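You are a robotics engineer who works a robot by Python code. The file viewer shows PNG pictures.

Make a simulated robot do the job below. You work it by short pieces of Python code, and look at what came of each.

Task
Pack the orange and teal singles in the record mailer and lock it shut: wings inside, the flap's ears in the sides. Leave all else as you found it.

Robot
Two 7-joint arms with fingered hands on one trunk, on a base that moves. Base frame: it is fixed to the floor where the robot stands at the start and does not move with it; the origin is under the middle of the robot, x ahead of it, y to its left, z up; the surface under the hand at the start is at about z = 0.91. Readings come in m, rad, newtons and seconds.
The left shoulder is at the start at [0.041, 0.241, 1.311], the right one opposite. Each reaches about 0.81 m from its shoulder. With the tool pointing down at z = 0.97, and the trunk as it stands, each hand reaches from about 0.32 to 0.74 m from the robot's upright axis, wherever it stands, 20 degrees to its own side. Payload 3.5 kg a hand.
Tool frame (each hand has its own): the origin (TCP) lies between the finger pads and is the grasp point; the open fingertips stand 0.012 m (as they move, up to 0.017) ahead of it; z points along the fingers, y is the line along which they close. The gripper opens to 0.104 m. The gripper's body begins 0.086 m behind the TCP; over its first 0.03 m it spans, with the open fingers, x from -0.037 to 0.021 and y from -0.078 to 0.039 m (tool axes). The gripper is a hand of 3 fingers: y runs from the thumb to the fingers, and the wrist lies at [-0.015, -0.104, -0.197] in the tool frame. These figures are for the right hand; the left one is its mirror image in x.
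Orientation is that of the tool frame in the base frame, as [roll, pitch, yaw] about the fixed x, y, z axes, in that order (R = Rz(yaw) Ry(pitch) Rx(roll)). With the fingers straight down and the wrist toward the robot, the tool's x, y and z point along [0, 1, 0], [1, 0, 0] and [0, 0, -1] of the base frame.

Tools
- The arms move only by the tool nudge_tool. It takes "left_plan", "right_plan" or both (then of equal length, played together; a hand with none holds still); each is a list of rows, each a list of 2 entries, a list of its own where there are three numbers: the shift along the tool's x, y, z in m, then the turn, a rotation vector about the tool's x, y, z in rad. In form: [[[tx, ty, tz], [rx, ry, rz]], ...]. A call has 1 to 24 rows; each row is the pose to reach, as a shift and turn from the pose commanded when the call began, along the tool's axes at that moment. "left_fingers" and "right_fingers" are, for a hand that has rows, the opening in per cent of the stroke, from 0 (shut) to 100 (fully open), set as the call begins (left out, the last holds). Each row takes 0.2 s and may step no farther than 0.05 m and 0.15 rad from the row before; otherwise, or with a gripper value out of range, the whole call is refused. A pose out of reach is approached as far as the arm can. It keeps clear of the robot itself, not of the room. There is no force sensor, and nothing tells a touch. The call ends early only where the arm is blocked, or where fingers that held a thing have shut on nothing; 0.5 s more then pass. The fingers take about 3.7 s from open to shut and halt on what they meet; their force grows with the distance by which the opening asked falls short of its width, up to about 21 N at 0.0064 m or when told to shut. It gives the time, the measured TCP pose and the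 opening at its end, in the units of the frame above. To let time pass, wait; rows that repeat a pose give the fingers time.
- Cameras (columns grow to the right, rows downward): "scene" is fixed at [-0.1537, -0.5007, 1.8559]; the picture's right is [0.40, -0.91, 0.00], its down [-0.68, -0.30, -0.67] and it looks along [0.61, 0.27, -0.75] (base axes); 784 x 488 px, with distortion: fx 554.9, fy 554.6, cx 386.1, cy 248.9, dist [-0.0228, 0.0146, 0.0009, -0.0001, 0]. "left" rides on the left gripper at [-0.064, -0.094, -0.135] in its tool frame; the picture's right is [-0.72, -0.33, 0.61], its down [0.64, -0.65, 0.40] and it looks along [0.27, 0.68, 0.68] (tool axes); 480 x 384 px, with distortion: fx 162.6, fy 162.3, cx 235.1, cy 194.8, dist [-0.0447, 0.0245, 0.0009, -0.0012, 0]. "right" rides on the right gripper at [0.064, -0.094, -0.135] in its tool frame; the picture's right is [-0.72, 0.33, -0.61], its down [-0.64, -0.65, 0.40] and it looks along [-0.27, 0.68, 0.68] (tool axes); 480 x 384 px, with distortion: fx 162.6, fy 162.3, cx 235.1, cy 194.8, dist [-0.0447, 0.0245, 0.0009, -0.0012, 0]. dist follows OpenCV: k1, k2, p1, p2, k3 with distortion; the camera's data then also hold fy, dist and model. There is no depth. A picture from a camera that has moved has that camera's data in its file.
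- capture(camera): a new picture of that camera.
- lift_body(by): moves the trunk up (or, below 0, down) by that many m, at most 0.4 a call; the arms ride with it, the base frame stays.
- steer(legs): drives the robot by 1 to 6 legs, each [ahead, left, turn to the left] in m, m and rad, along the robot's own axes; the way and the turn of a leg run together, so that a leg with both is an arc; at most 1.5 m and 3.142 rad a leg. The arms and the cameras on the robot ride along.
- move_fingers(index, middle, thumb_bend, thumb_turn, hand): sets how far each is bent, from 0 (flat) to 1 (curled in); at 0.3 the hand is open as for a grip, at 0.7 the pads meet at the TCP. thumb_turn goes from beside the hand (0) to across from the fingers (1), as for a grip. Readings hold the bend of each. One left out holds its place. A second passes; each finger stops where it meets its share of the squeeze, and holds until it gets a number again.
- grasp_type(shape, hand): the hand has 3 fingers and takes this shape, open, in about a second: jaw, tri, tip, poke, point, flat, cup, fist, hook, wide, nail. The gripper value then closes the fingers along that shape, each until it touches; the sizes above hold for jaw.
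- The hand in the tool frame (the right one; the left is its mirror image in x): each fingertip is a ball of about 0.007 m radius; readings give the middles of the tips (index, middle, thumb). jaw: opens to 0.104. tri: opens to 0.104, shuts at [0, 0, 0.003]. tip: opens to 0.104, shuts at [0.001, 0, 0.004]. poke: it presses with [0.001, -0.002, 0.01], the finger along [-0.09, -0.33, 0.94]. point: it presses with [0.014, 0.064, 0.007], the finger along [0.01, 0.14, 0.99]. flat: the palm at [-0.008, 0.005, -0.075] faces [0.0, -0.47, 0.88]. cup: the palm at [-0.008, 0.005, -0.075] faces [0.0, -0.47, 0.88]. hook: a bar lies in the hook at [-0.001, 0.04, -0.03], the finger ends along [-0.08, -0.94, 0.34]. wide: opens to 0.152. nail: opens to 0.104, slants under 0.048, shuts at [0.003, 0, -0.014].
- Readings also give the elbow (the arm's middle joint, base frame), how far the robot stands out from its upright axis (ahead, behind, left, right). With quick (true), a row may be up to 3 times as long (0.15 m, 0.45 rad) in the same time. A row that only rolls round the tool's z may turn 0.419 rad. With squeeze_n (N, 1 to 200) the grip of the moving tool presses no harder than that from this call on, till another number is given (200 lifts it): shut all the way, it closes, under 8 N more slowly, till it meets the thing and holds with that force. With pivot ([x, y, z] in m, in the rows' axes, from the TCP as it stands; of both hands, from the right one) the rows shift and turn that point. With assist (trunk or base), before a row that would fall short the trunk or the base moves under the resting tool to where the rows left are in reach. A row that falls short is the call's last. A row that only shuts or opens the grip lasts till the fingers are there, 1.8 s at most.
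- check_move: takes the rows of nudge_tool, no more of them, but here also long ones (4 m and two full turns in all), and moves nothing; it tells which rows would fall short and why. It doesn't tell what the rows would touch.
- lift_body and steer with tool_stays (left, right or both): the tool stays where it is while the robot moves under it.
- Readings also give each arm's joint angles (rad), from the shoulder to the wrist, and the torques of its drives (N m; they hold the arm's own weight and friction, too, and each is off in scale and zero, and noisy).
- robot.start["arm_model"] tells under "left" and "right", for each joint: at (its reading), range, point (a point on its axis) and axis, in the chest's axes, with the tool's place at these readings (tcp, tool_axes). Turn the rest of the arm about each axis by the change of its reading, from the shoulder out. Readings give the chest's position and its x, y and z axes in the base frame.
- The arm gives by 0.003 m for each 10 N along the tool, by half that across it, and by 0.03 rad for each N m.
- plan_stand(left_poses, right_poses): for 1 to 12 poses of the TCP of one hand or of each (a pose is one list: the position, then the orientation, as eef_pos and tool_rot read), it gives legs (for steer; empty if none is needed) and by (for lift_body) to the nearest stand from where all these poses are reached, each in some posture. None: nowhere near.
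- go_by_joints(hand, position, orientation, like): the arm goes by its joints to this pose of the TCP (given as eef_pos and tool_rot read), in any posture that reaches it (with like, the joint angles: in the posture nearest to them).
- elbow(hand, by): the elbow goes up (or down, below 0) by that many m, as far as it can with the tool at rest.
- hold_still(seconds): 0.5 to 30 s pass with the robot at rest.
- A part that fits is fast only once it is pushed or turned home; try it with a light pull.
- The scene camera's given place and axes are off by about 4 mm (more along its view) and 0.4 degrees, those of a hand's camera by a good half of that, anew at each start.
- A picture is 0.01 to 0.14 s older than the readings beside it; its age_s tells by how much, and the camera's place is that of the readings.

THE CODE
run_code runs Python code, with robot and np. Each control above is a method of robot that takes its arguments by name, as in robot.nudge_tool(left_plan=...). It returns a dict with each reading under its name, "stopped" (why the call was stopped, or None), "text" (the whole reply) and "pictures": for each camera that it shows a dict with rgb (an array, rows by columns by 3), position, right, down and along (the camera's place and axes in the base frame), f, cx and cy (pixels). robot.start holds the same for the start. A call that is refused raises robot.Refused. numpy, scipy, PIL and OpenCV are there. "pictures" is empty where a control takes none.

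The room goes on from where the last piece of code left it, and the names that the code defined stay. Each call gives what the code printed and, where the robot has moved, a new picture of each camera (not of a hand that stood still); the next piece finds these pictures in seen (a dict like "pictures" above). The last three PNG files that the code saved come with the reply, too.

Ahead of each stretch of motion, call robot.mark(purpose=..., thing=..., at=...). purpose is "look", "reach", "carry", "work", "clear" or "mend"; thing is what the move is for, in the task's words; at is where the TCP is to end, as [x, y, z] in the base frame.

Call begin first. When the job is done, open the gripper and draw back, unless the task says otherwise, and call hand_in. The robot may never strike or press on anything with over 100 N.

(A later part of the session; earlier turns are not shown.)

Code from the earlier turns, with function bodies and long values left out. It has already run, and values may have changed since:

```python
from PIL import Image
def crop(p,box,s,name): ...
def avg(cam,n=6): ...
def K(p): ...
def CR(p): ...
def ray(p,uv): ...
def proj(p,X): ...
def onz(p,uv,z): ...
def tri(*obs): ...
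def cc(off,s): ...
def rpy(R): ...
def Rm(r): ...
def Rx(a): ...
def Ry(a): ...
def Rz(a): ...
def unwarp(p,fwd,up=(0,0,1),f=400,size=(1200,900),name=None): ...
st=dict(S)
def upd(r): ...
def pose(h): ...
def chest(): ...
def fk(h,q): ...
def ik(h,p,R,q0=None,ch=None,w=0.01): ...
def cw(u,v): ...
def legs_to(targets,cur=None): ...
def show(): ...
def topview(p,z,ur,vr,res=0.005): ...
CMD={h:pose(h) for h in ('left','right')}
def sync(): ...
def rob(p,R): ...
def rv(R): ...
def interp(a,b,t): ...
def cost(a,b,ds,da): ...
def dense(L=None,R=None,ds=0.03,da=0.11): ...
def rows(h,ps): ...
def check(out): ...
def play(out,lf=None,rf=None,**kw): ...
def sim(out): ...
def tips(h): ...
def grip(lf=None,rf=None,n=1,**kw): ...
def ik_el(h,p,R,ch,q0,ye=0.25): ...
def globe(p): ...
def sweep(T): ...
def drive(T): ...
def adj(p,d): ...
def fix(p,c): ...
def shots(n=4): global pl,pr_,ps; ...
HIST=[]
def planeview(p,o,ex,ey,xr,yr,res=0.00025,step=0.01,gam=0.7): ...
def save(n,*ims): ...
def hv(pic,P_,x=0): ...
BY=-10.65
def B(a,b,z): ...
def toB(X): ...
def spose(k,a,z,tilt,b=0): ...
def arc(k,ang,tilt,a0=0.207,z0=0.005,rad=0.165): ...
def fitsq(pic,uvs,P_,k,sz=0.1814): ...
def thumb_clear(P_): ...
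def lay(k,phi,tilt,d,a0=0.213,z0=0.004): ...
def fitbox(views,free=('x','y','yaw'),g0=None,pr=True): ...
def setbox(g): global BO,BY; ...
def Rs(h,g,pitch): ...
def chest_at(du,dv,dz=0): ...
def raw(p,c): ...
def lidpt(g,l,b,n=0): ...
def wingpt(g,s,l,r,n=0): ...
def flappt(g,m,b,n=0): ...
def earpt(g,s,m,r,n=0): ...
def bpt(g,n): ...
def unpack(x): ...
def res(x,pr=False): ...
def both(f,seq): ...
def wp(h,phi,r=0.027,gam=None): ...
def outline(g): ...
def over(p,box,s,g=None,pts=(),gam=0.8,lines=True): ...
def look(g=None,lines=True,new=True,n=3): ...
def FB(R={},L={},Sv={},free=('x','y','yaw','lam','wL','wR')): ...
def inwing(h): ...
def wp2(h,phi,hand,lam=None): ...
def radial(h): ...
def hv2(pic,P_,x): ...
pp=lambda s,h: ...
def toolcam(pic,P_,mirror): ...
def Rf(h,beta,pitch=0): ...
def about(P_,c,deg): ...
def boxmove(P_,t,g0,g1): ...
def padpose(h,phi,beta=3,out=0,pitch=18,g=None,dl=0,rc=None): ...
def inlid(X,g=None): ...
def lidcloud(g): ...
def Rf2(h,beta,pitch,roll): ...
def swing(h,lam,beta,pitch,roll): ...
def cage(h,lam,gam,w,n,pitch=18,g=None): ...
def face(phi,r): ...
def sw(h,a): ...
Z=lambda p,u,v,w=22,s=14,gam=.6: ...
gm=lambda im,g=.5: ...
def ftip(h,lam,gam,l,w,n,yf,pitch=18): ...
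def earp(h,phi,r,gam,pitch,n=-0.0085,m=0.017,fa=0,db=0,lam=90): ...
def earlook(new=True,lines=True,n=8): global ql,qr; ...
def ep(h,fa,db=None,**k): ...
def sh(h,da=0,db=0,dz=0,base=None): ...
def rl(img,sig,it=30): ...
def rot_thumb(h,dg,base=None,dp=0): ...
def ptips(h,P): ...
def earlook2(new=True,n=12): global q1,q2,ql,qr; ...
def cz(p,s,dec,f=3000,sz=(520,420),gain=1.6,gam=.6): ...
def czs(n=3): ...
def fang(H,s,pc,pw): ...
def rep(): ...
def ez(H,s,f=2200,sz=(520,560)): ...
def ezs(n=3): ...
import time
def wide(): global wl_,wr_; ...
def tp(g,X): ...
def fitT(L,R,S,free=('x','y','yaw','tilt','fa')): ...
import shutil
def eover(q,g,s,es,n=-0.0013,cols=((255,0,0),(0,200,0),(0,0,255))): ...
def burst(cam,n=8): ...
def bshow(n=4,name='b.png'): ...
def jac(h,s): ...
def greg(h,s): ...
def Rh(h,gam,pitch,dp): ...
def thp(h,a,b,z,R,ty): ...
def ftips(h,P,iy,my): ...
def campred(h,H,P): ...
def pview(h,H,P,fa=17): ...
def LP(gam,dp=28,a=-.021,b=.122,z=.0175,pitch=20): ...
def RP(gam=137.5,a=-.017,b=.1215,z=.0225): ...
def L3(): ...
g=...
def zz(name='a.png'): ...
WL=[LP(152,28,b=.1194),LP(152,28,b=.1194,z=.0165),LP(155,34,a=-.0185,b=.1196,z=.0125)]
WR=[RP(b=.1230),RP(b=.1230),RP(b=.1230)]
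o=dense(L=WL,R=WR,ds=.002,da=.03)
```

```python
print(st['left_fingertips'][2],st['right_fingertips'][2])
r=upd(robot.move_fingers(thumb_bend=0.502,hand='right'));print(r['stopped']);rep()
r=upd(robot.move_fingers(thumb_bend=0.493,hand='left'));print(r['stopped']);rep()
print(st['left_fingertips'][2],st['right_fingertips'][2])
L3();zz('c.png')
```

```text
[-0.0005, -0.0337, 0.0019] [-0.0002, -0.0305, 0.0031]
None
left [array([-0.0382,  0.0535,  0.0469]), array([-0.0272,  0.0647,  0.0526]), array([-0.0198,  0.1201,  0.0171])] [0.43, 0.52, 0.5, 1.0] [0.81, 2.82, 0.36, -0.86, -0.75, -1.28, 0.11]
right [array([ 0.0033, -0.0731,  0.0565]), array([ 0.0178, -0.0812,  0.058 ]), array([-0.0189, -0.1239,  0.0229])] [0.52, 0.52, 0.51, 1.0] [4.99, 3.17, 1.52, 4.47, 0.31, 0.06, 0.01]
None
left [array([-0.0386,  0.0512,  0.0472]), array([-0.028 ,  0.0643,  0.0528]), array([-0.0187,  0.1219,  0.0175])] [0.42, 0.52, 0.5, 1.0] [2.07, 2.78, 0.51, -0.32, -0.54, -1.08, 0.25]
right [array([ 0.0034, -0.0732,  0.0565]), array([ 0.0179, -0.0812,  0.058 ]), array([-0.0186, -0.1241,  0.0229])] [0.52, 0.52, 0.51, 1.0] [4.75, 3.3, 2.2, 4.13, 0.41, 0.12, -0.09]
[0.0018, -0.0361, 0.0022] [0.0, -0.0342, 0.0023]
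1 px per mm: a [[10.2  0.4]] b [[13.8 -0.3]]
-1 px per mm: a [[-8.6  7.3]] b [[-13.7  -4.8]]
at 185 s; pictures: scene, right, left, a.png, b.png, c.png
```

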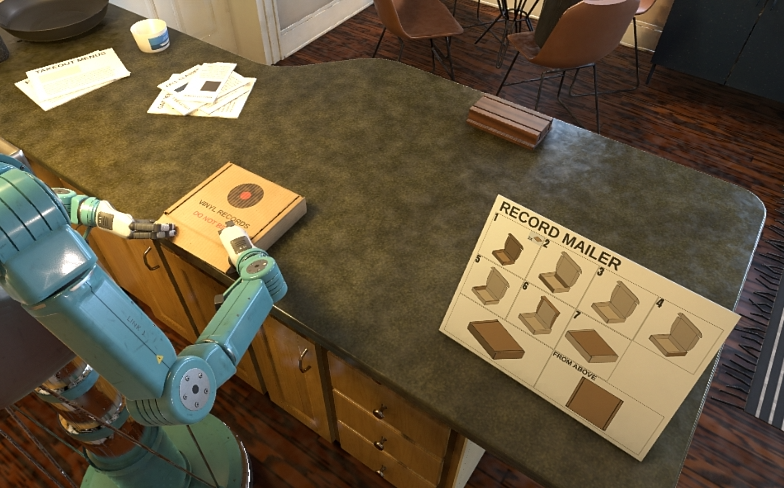

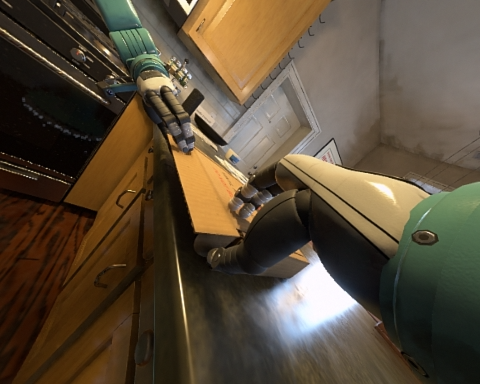

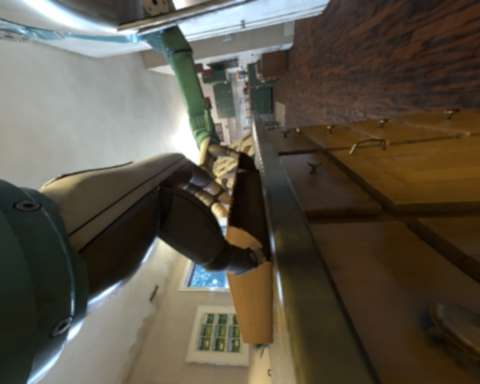

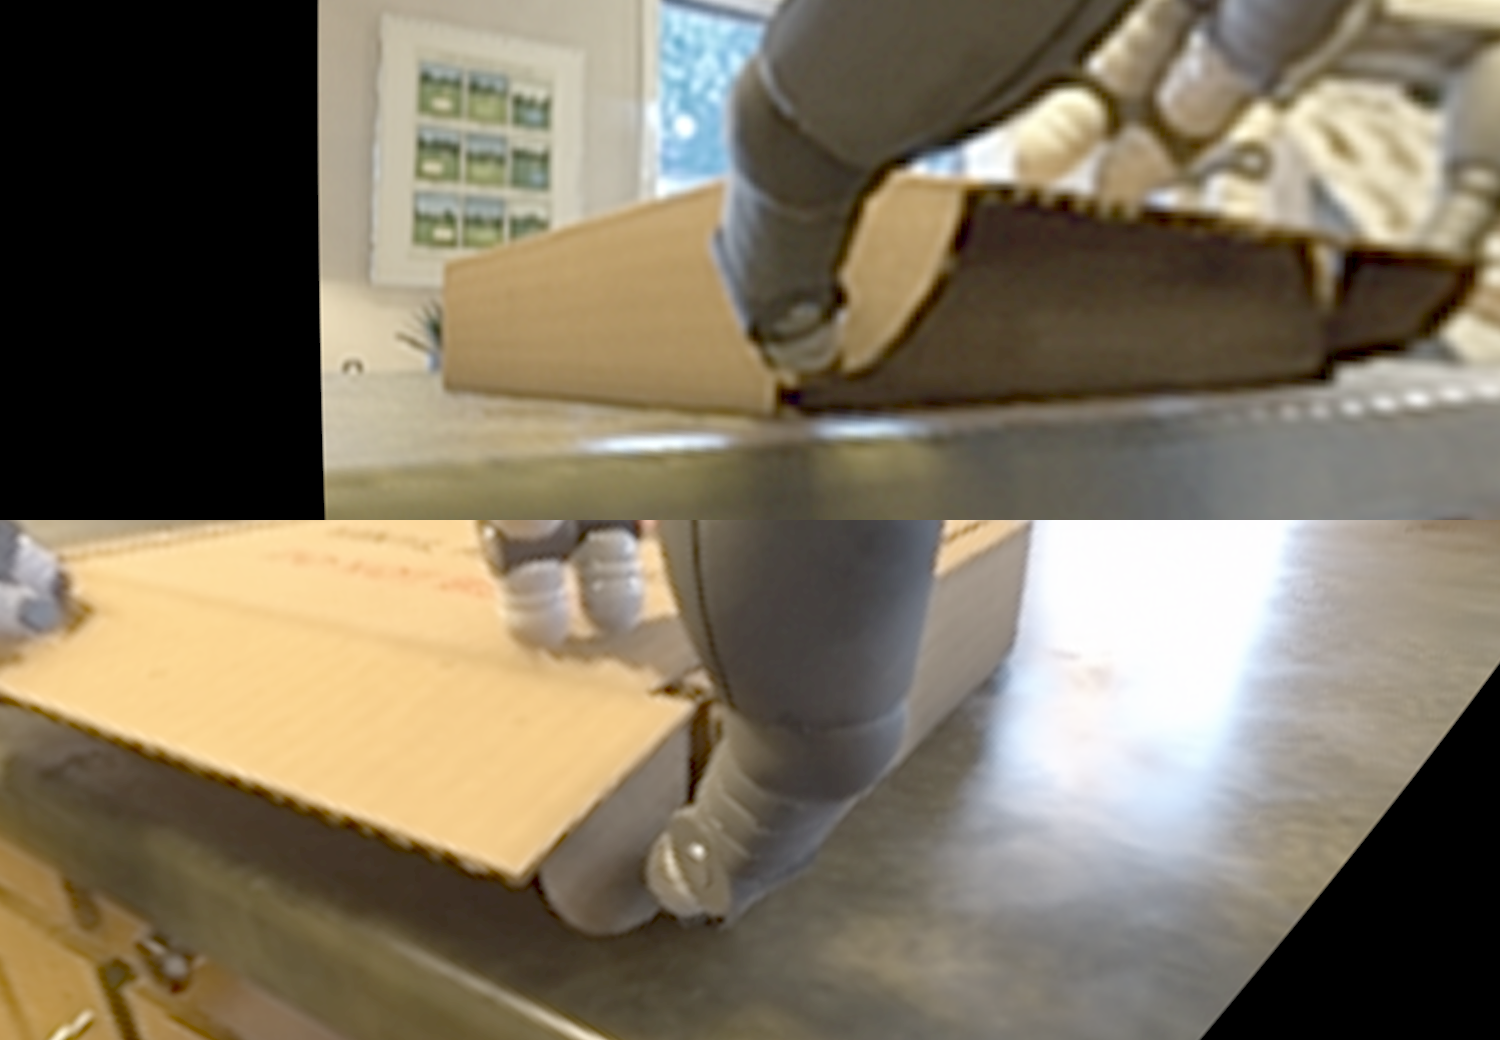

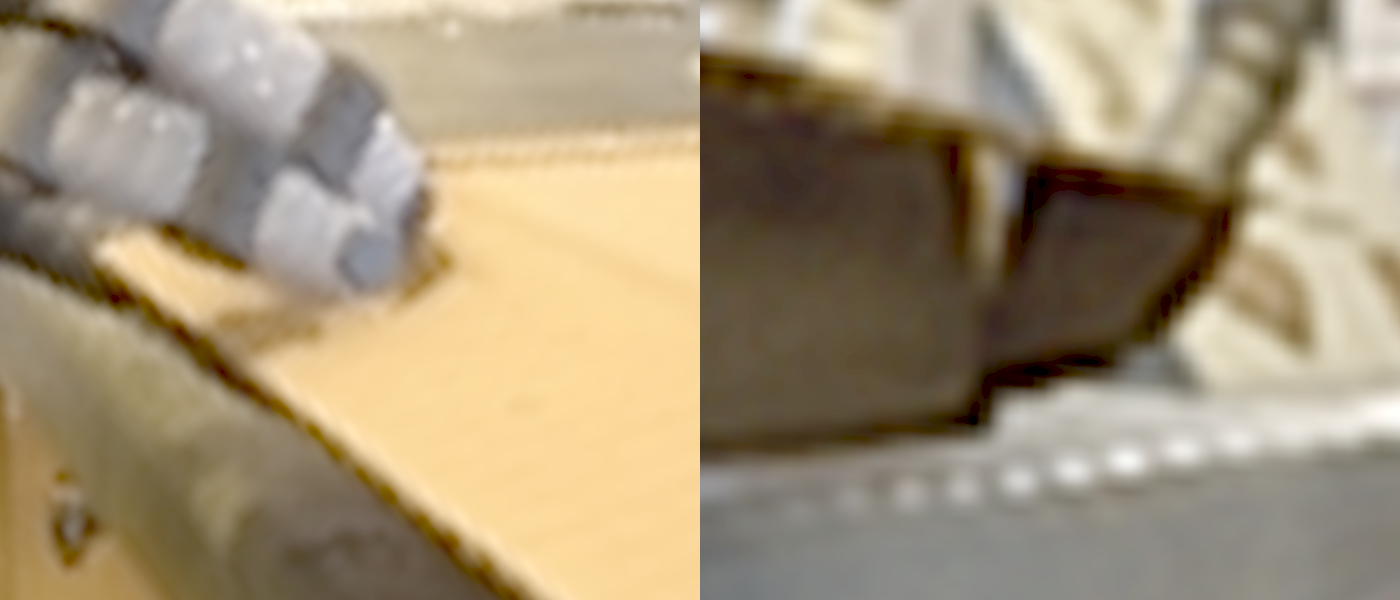

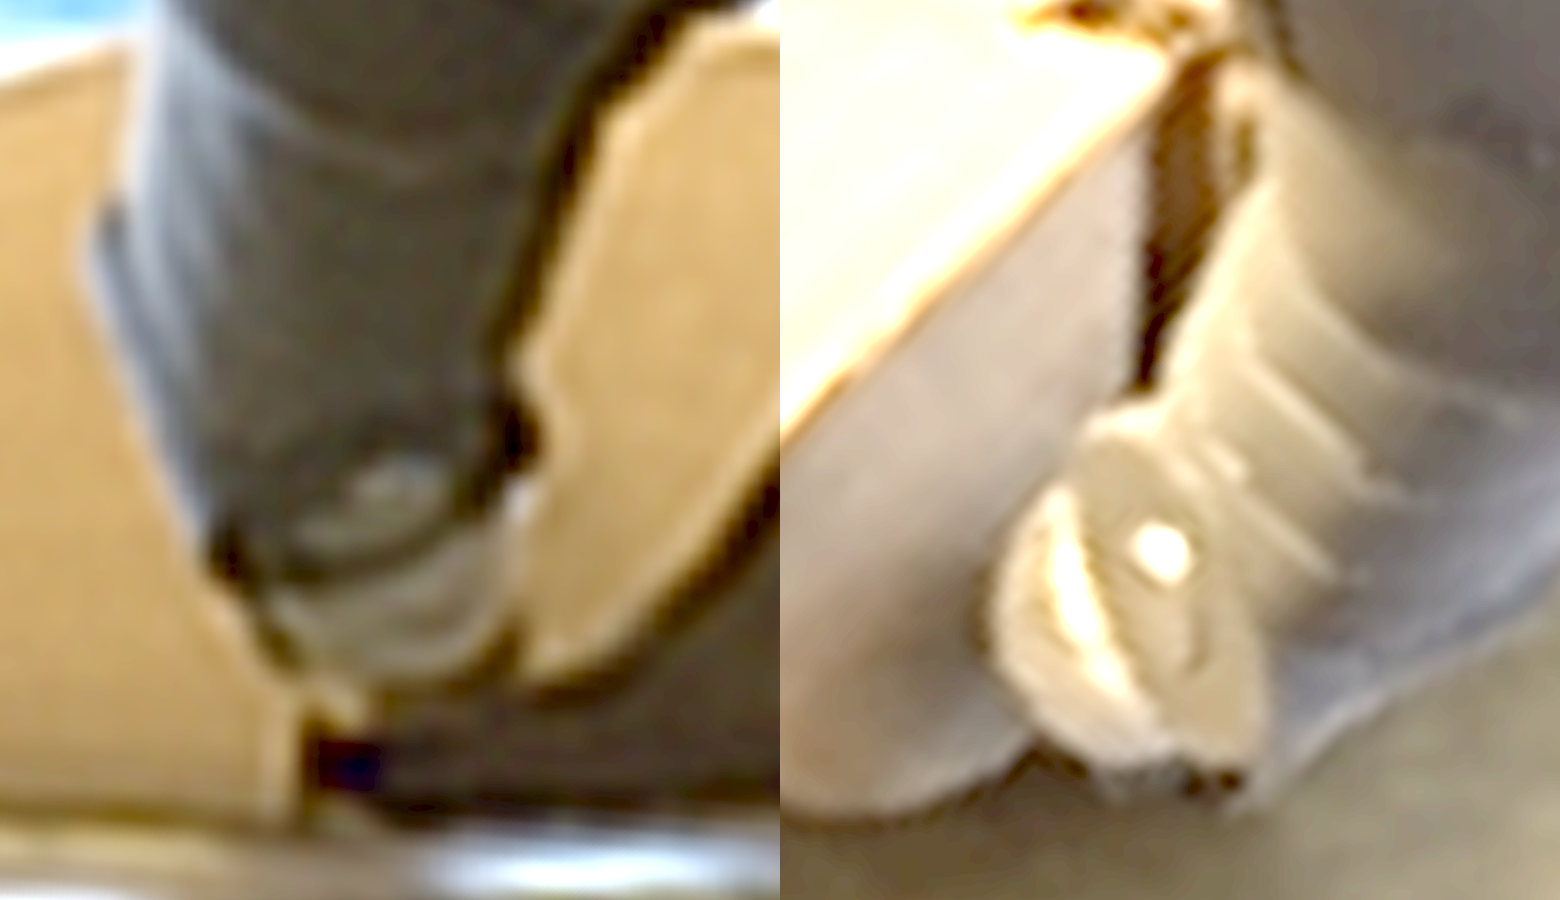

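```python
WL=[LP(153,31,a=-.0195,b=.1191,z=.0155)]
o=dense(L=WL,ds=.002,da=.02);print(len(o['left']),ftips('left',WL[-1],.0285,.031))
robot.mark(purpose='work',thing="the flap's ears",at=[float(x) for x in WL[-1][0]])
play(o);rep()
L3();zz('c.png')
```

```text
4 [array([-0.037 ,  0.0629,  0.0344]), array([-0.0266,  0.0634,  0.0481])]
left err mm [-0.2  0.1  1.9] rad 0.021 w 0.0636
left [array([-0.0377,  0.0524,  0.0494]), array([-0.027 ,  0.0659,  0.055 ]), array([-0.0197,  0.1216,  0.0153])] [0.43, 0.53, 0.5, 1.0] [3.27, 3.13, 1.28, 1.24, -0.06, -0.54, 0.2]
right [array([ 0.0035, -0.0736,  0.0565]), array([ 0.0181, -0.0815,  0.058 ]), array([-0.0175, -0.1258,  0.0218])] [0.52, 0.52, 0.51, 1.0] [5.15, 2.84, 2.36, 3.9, 0.44, 0.24, -0.09]
1 px per mm: a [[10.4  0.9]] b [[13.6 -0.7]]
-1 px per mm: a [[-8.7  7.3]] b [[-13.7  -4.8]]
at 186 s; pictures: scene, left, a.png, b.png, c.png
```

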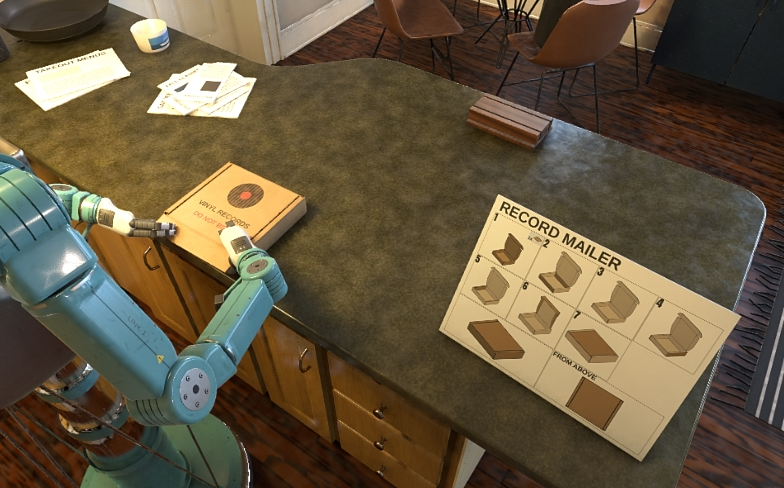

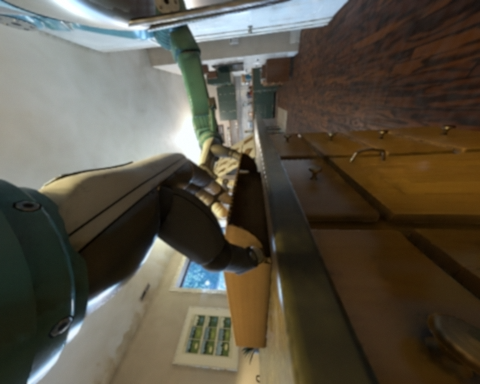

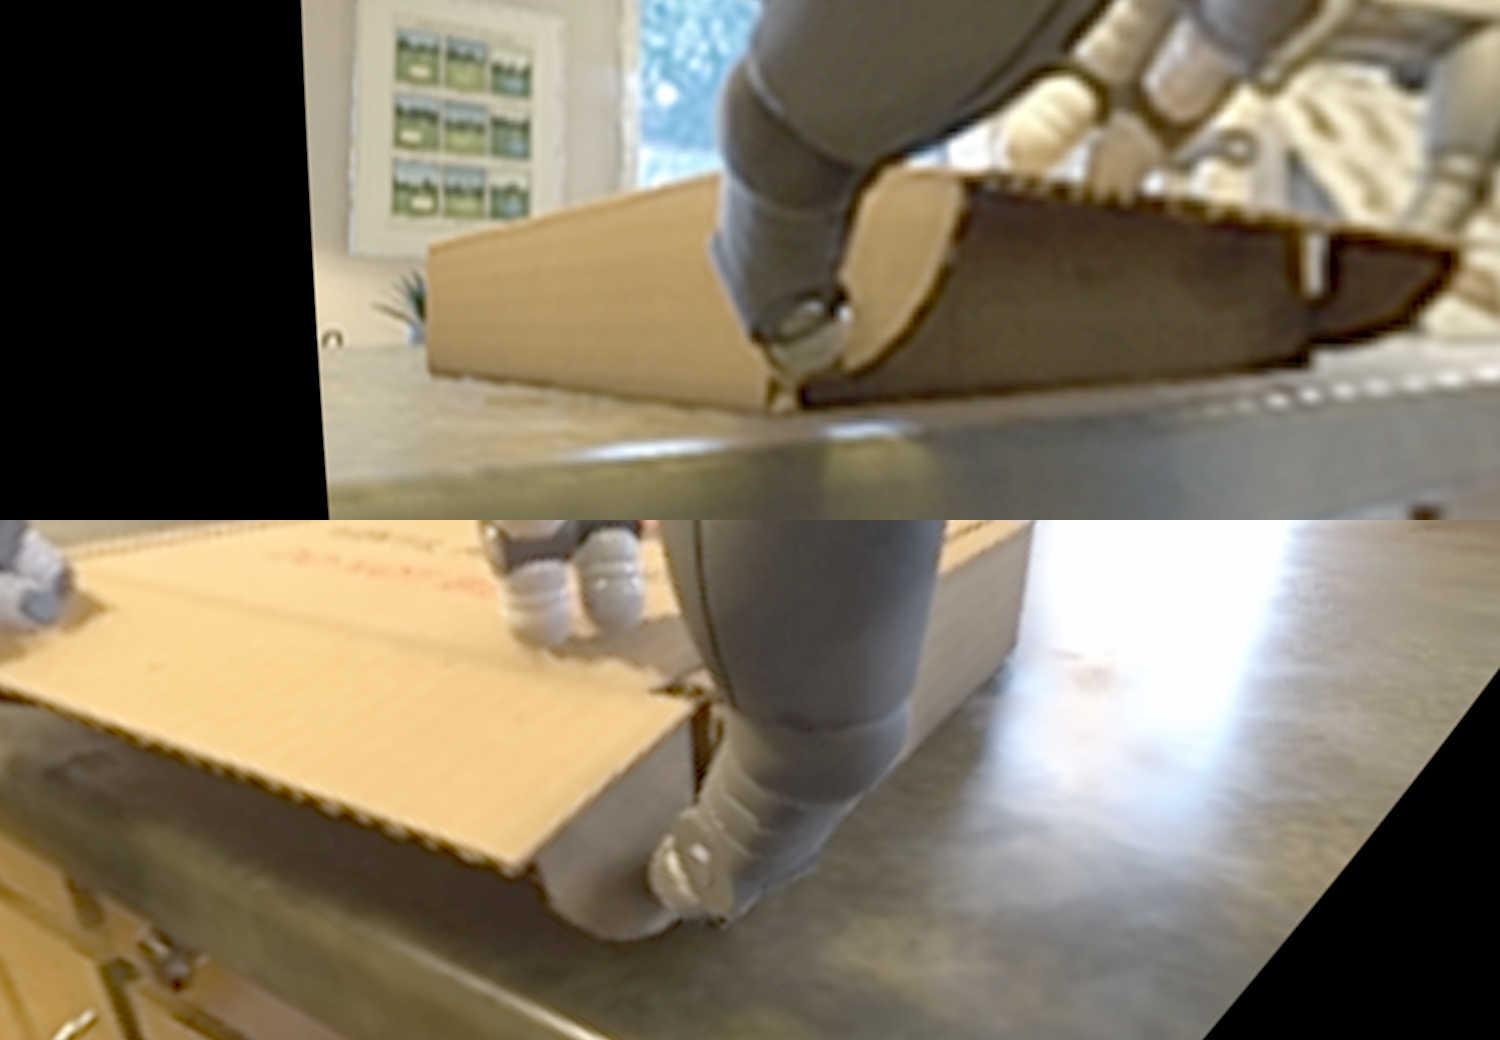

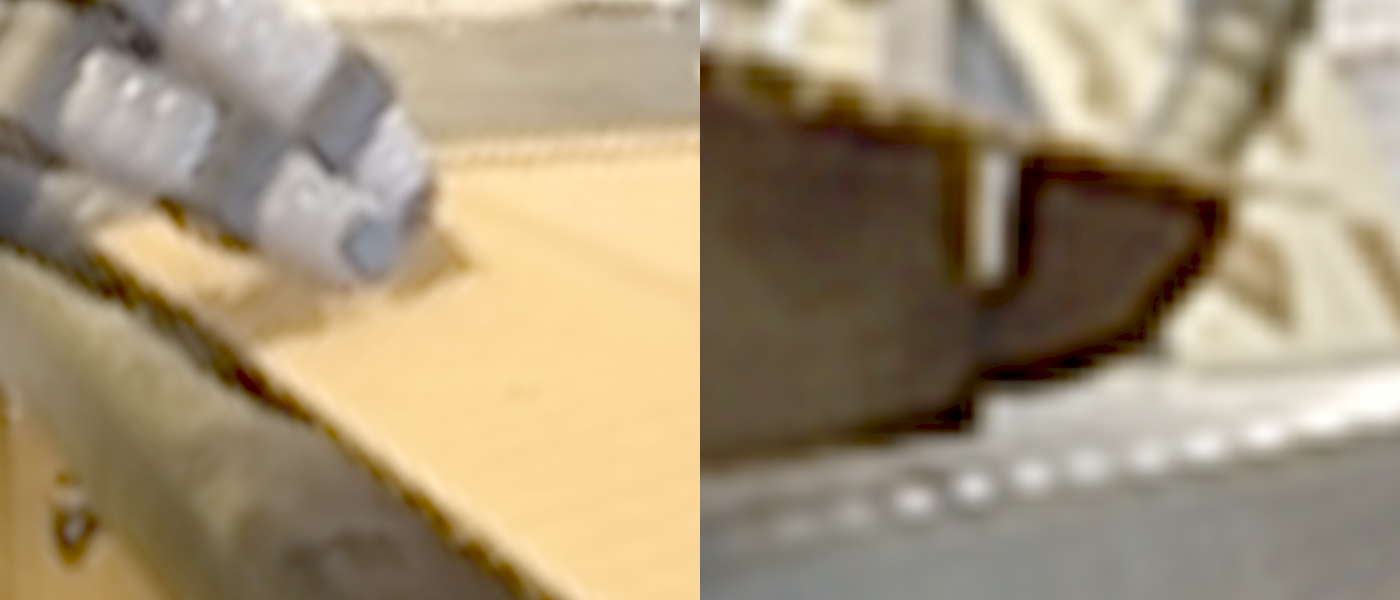

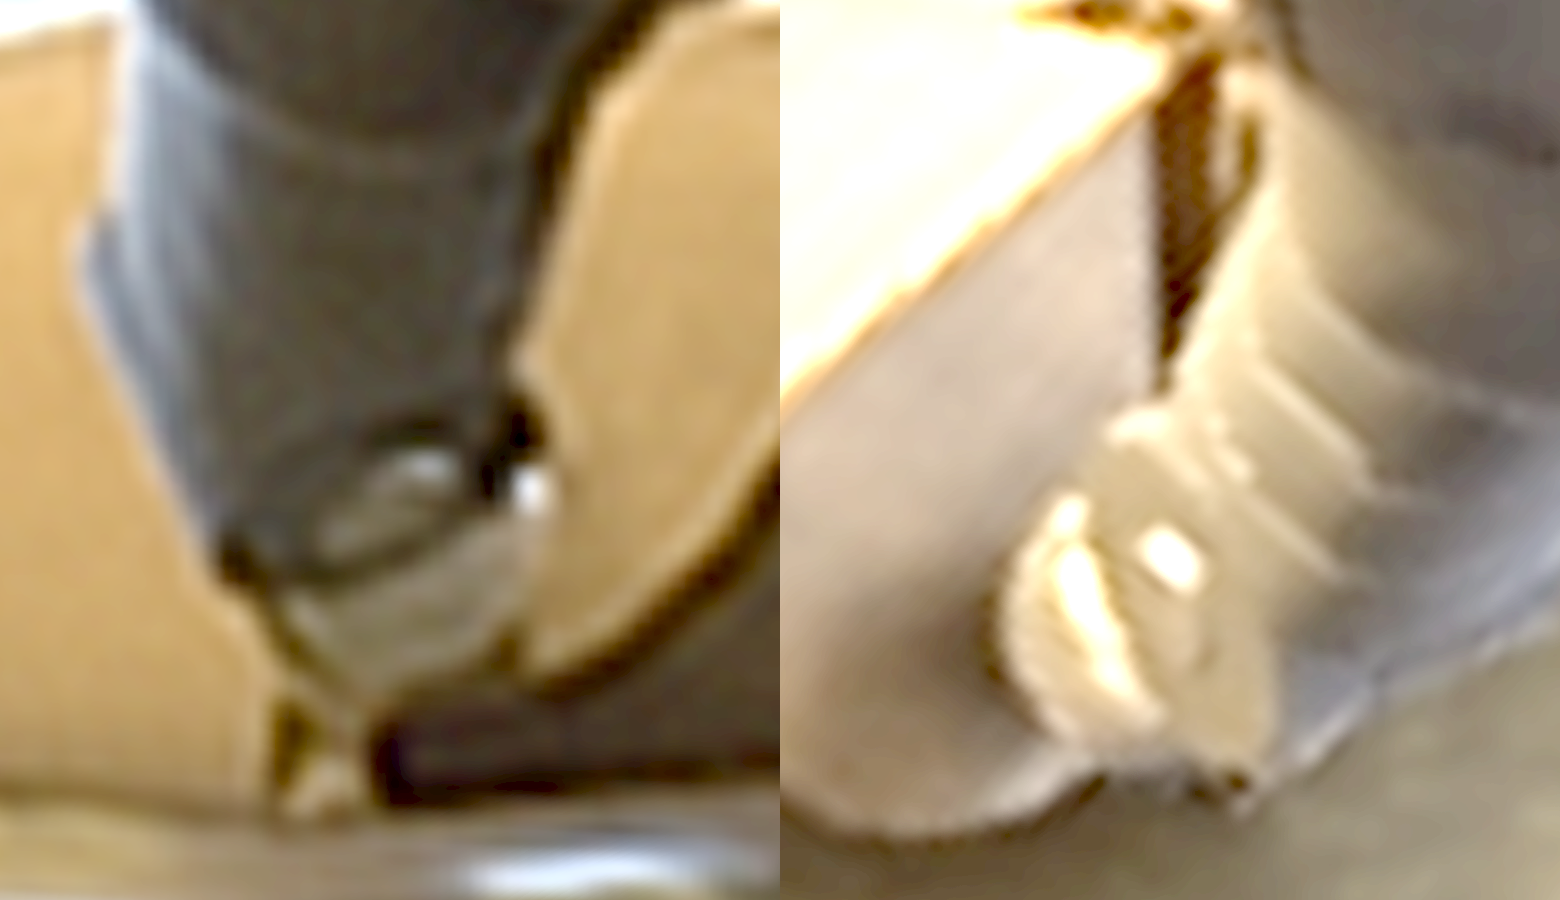

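```python
WL=[LP(156,31,a=-.0195,b=.1184,z=.0145),LP(166,31,a=-.0205,b=.1183,z=.0135)]
o=dense(L=WL,ds=.003,da=.03);print(len(o['left']),ftips('left',CMD['left'],.042,.031),ftips('left',WL[-1],.042,.031))
assert check(o)
robot.mark(purpose='work',thing="the flap's ears",at=[float(x) for x in WL[-1][0]])
play(o);rep()
L3();zz('c.png')
```

```text
8 [array([-0.0402,  0.0509,  0.0397]), array([-0.0266,  0.0634,  0.0481])] [array([-0.0329,  0.0448,  0.0238]), array([-0.0207,  0.0569,  0.0346])]
8 rows; every row is in reach
left fingertips at the last pose, as now bent (base frame): [[0.425, 0.262, 0.942], [0.435, 0.274, 0.95], [0.445, 0.335, 0.924]]
left err mm [-3.8 -0.9 13.4] rad 0.054 w 0.0684
left [array([-0.0346,  0.0405,  0.0499]), array([-0.0271,  0.0601,  0.0538]), array([-0.0234,  0.1207,  0.0253])] [0.4, 0.57, 0.5, 1.0] [-0.7, 3.33, -0.25, -3.44, -0.25, -1.14, -0.01]
right [array([ 0.0028, -0.0731,  0.0569]), array([ 0.0173, -0.0811,  0.0584]), array([-0.0183, -0.1253,  0.0221])] [0.52, 0.52, 0.51, 1.0] [4.55, 2.28, 1.51, 4.27, 0.58, -0.07, -0.01]
1 px per mm: a [[8.2 2.6]] b [[14.3 -1.6]]
-1 px per mm: a [[-8.6  7.3]] b [[-13.7  -4.8]]
at 188 s; pictures: scene, left, a.png, b.png, c.png
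```

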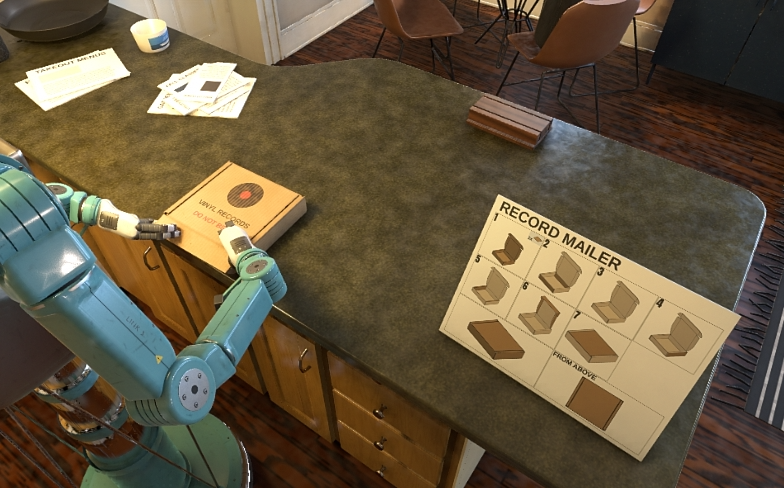

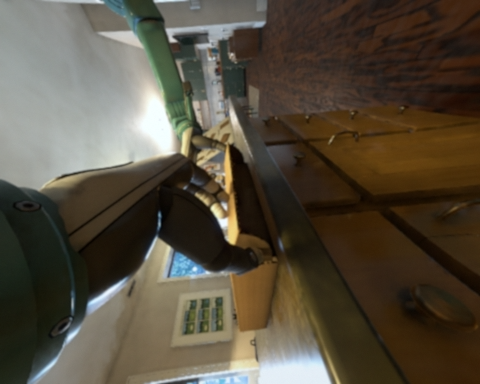

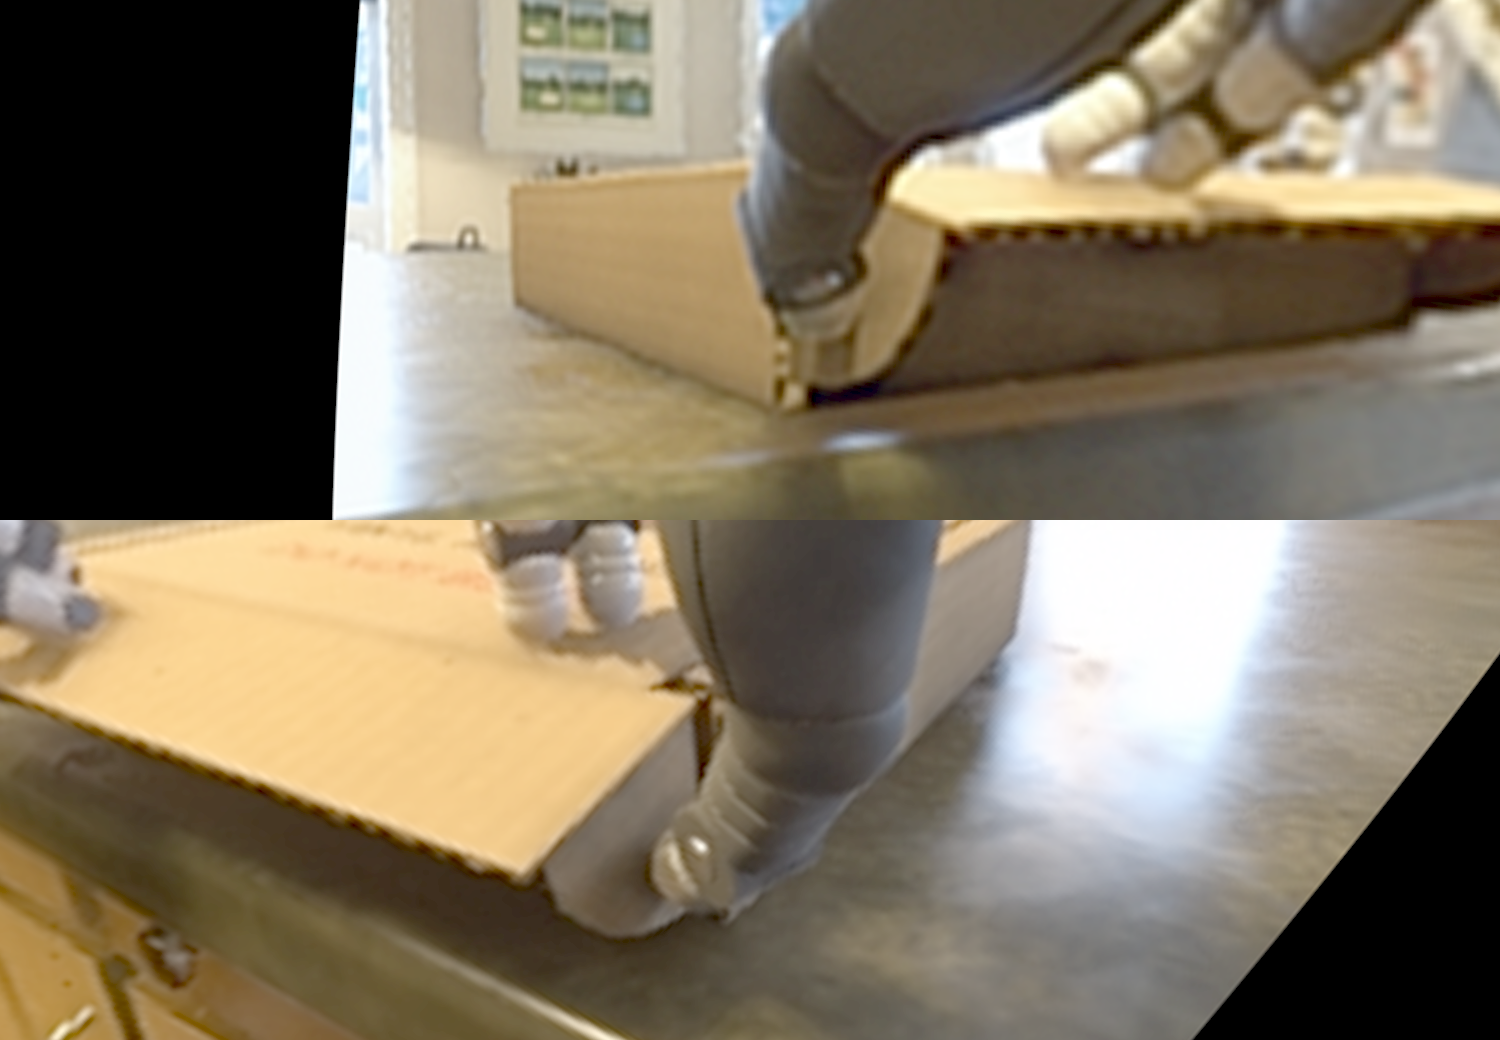

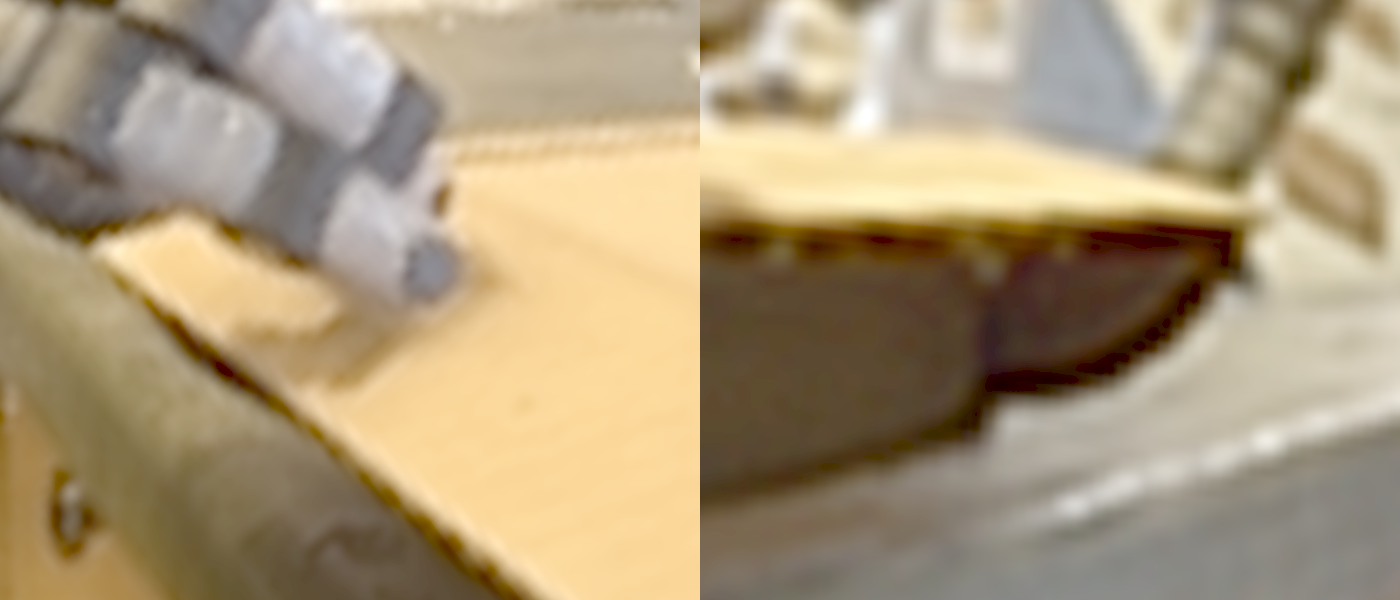

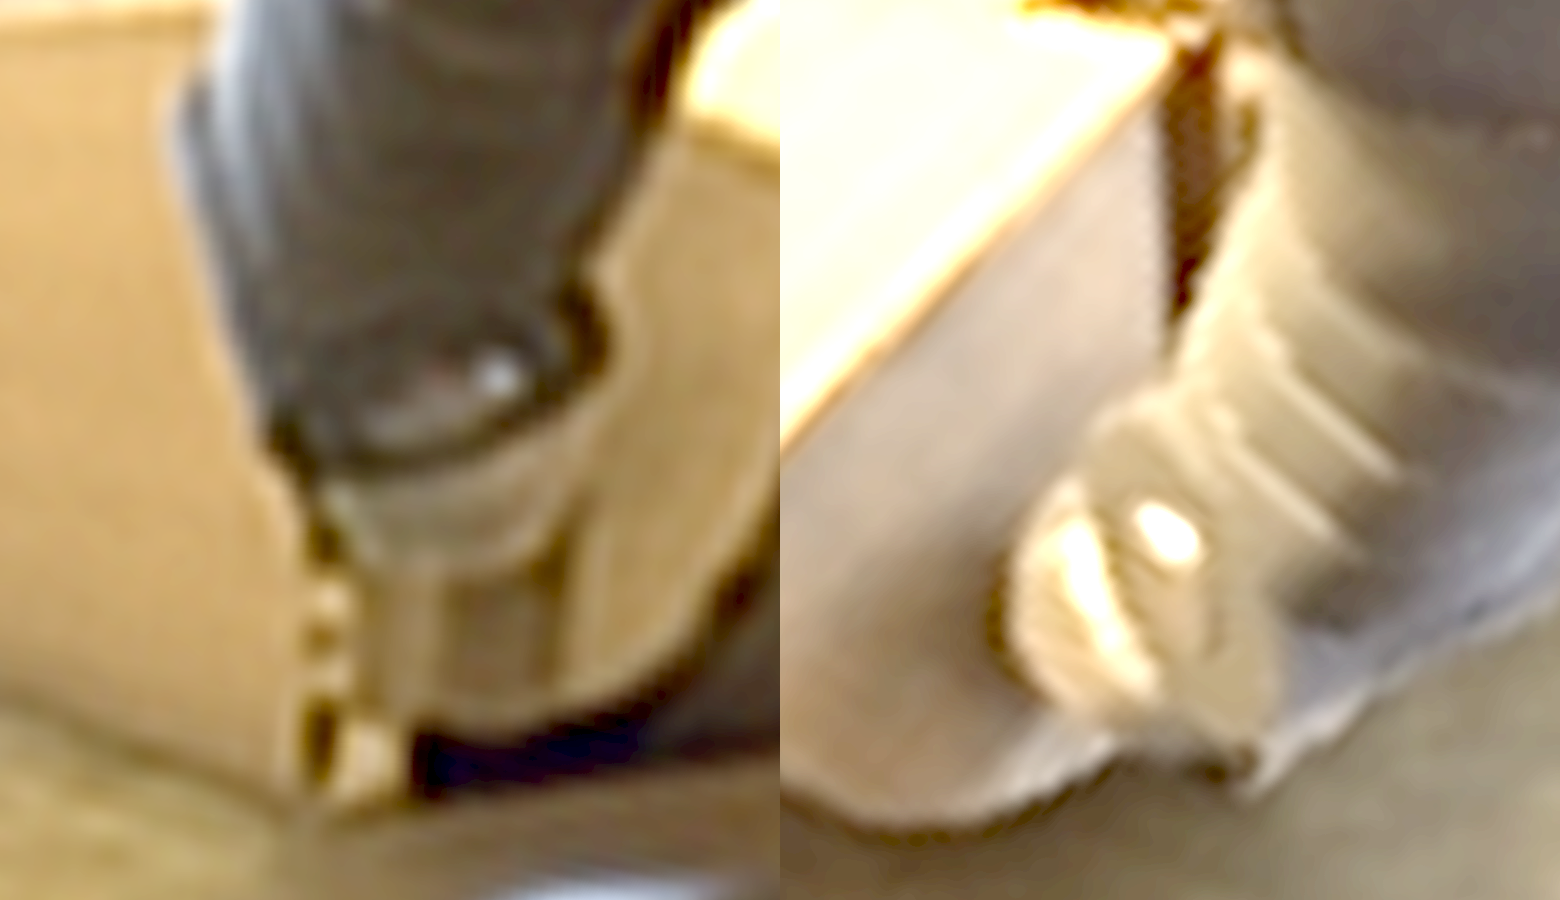

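```python
def force(h,s=None):
    s=s or st
    S=[H[3] for H in HIST if H[3]['clock']<155.5 and h+'_joint torques' in H[3]]
    Xm=np.vstack([np.hstack([greg(h,k),np.eye(7)]) for k in S]);y=np.hstack([k[h+'_joint torques'] for k in S]);w=np.linalg.lstsq(Xm,y,rcond=1e-3)[0]
    P,A,T=jac(h,s);J=np.cross(A,T-P);e=np.hstack([greg(h,s),np.eye(7)])@w-s[h+'_joint torques'];W=np.array([1,1,1.5,1.5,4,4,4])
    return (Rz(-BY)@np.linalg.lstsq(J*W[:,None],e*W,rcond=None)[0]).round(1)
for H in HIST[-6:]: print(H[3]['clock'],force('left',H[3]),force('right',H[3]),H[3]['left_fingertips'])
WL=[LP(157,31,a=-.020,b=.1203,z=.0135)]
o=dense(L=WL,ds=.003,da=.04)
robot.mark(purpose='work',thing="the flap's ears",at=[float(x) for x in WL[-1][0]])
play(o)
r=upd(robot.move_fingers(thumb_bend=0.489,hand='right'));rep();print(force('left'),force('right'),st['left_fingertips'],st['right_fingertips'][2])
L3();zz('c.png')
```

```text
178.6 [0.1 0.5 4.5] [ 0.5  1.  -1.7] [[-0.0067, 0.0344, 0.0061], [0.0129, 0.0296, 0.0032], [-0.0003, -0.0319, 0.002]]
180.9 [-1.5  2.7 10.1] [ 0.6 -0.3  2.4] [[-0.0059, 0.0359, 0.0039], [0.0129, 0.0296, 0.0032], [-0.0005, -0.0337, 0.0019]]
182.8 [-4.5  3.8 14.5] [1.5 0.  2.4] [[0.0008, 0.0422, 0.003], [0.0129, 0.0296, 0.0032], [-0.0005, -0.0337, 0.0019]]
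184.7 [-4.2  3.1 12.1] [0.5 2.3 0.4] [[0.0021, 0.0431, 0.002], [0.0149, 0.0309, 0.0018], [0.0018, -0.0361, 0.0022]]
185.9 [-2.3  0.9  6.6] [-0.5  1.6  0.9] [[0.0021, 0.0431, 0.002], [0.0152, 0.0307, 0.0008], [-0.0013, -0.036, 0.0024]]
188.1 [-5.3  3.7 19.3] [0.6 0.2 0.8] [[0.0038, 0.0473, 0.0007], [0.0136, 0.0284, -0.0011], [0.0003, -0.0373, 0.0019]]
left err mm [ 1.  -2.8  4.1] rad 0.02 w 0.0673
left [array([-0.0351,  0.0455,  0.0482]), array([-0.0243,  0.0614,  0.0536]), array([-0.0181,  0.1204,  0.017 ])] [0.4, 0.52, 0.5, 1.0] [0.6, 5.01, 1.22, 0.0, -0.28, -0.58, 0.16]
right [array([ 0.0037, -0.074 ,  0.0559]), array([ 0.0182, -0.0821,  0.0574]), array([-0.0187, -0.1285,  0.0193])] [0.52, 0.51, 0.48, 1.0] [5.26, 2.2, 1.89, 3.93, 0.44, 0.01, -0.02]
[ 1.9 -4.4  6.3] [-0.2  0.5  1.2] [[0.0026, 0.0472, 0.0006], [0.0158, 0.0323, -0.0004], [0.0002, -0.0356, 0.002]] [-0.0016, -0.0387, 0.003]
1 px per mm: a [[9.8 1.3]] b [[13.9 -1. ]]
-1 px per mm: a [[-8.7  7.2]] b [[-13.6  -4.9]]
at 190 s; pictures: scene, right, left, a.png, b.png, c.png
```

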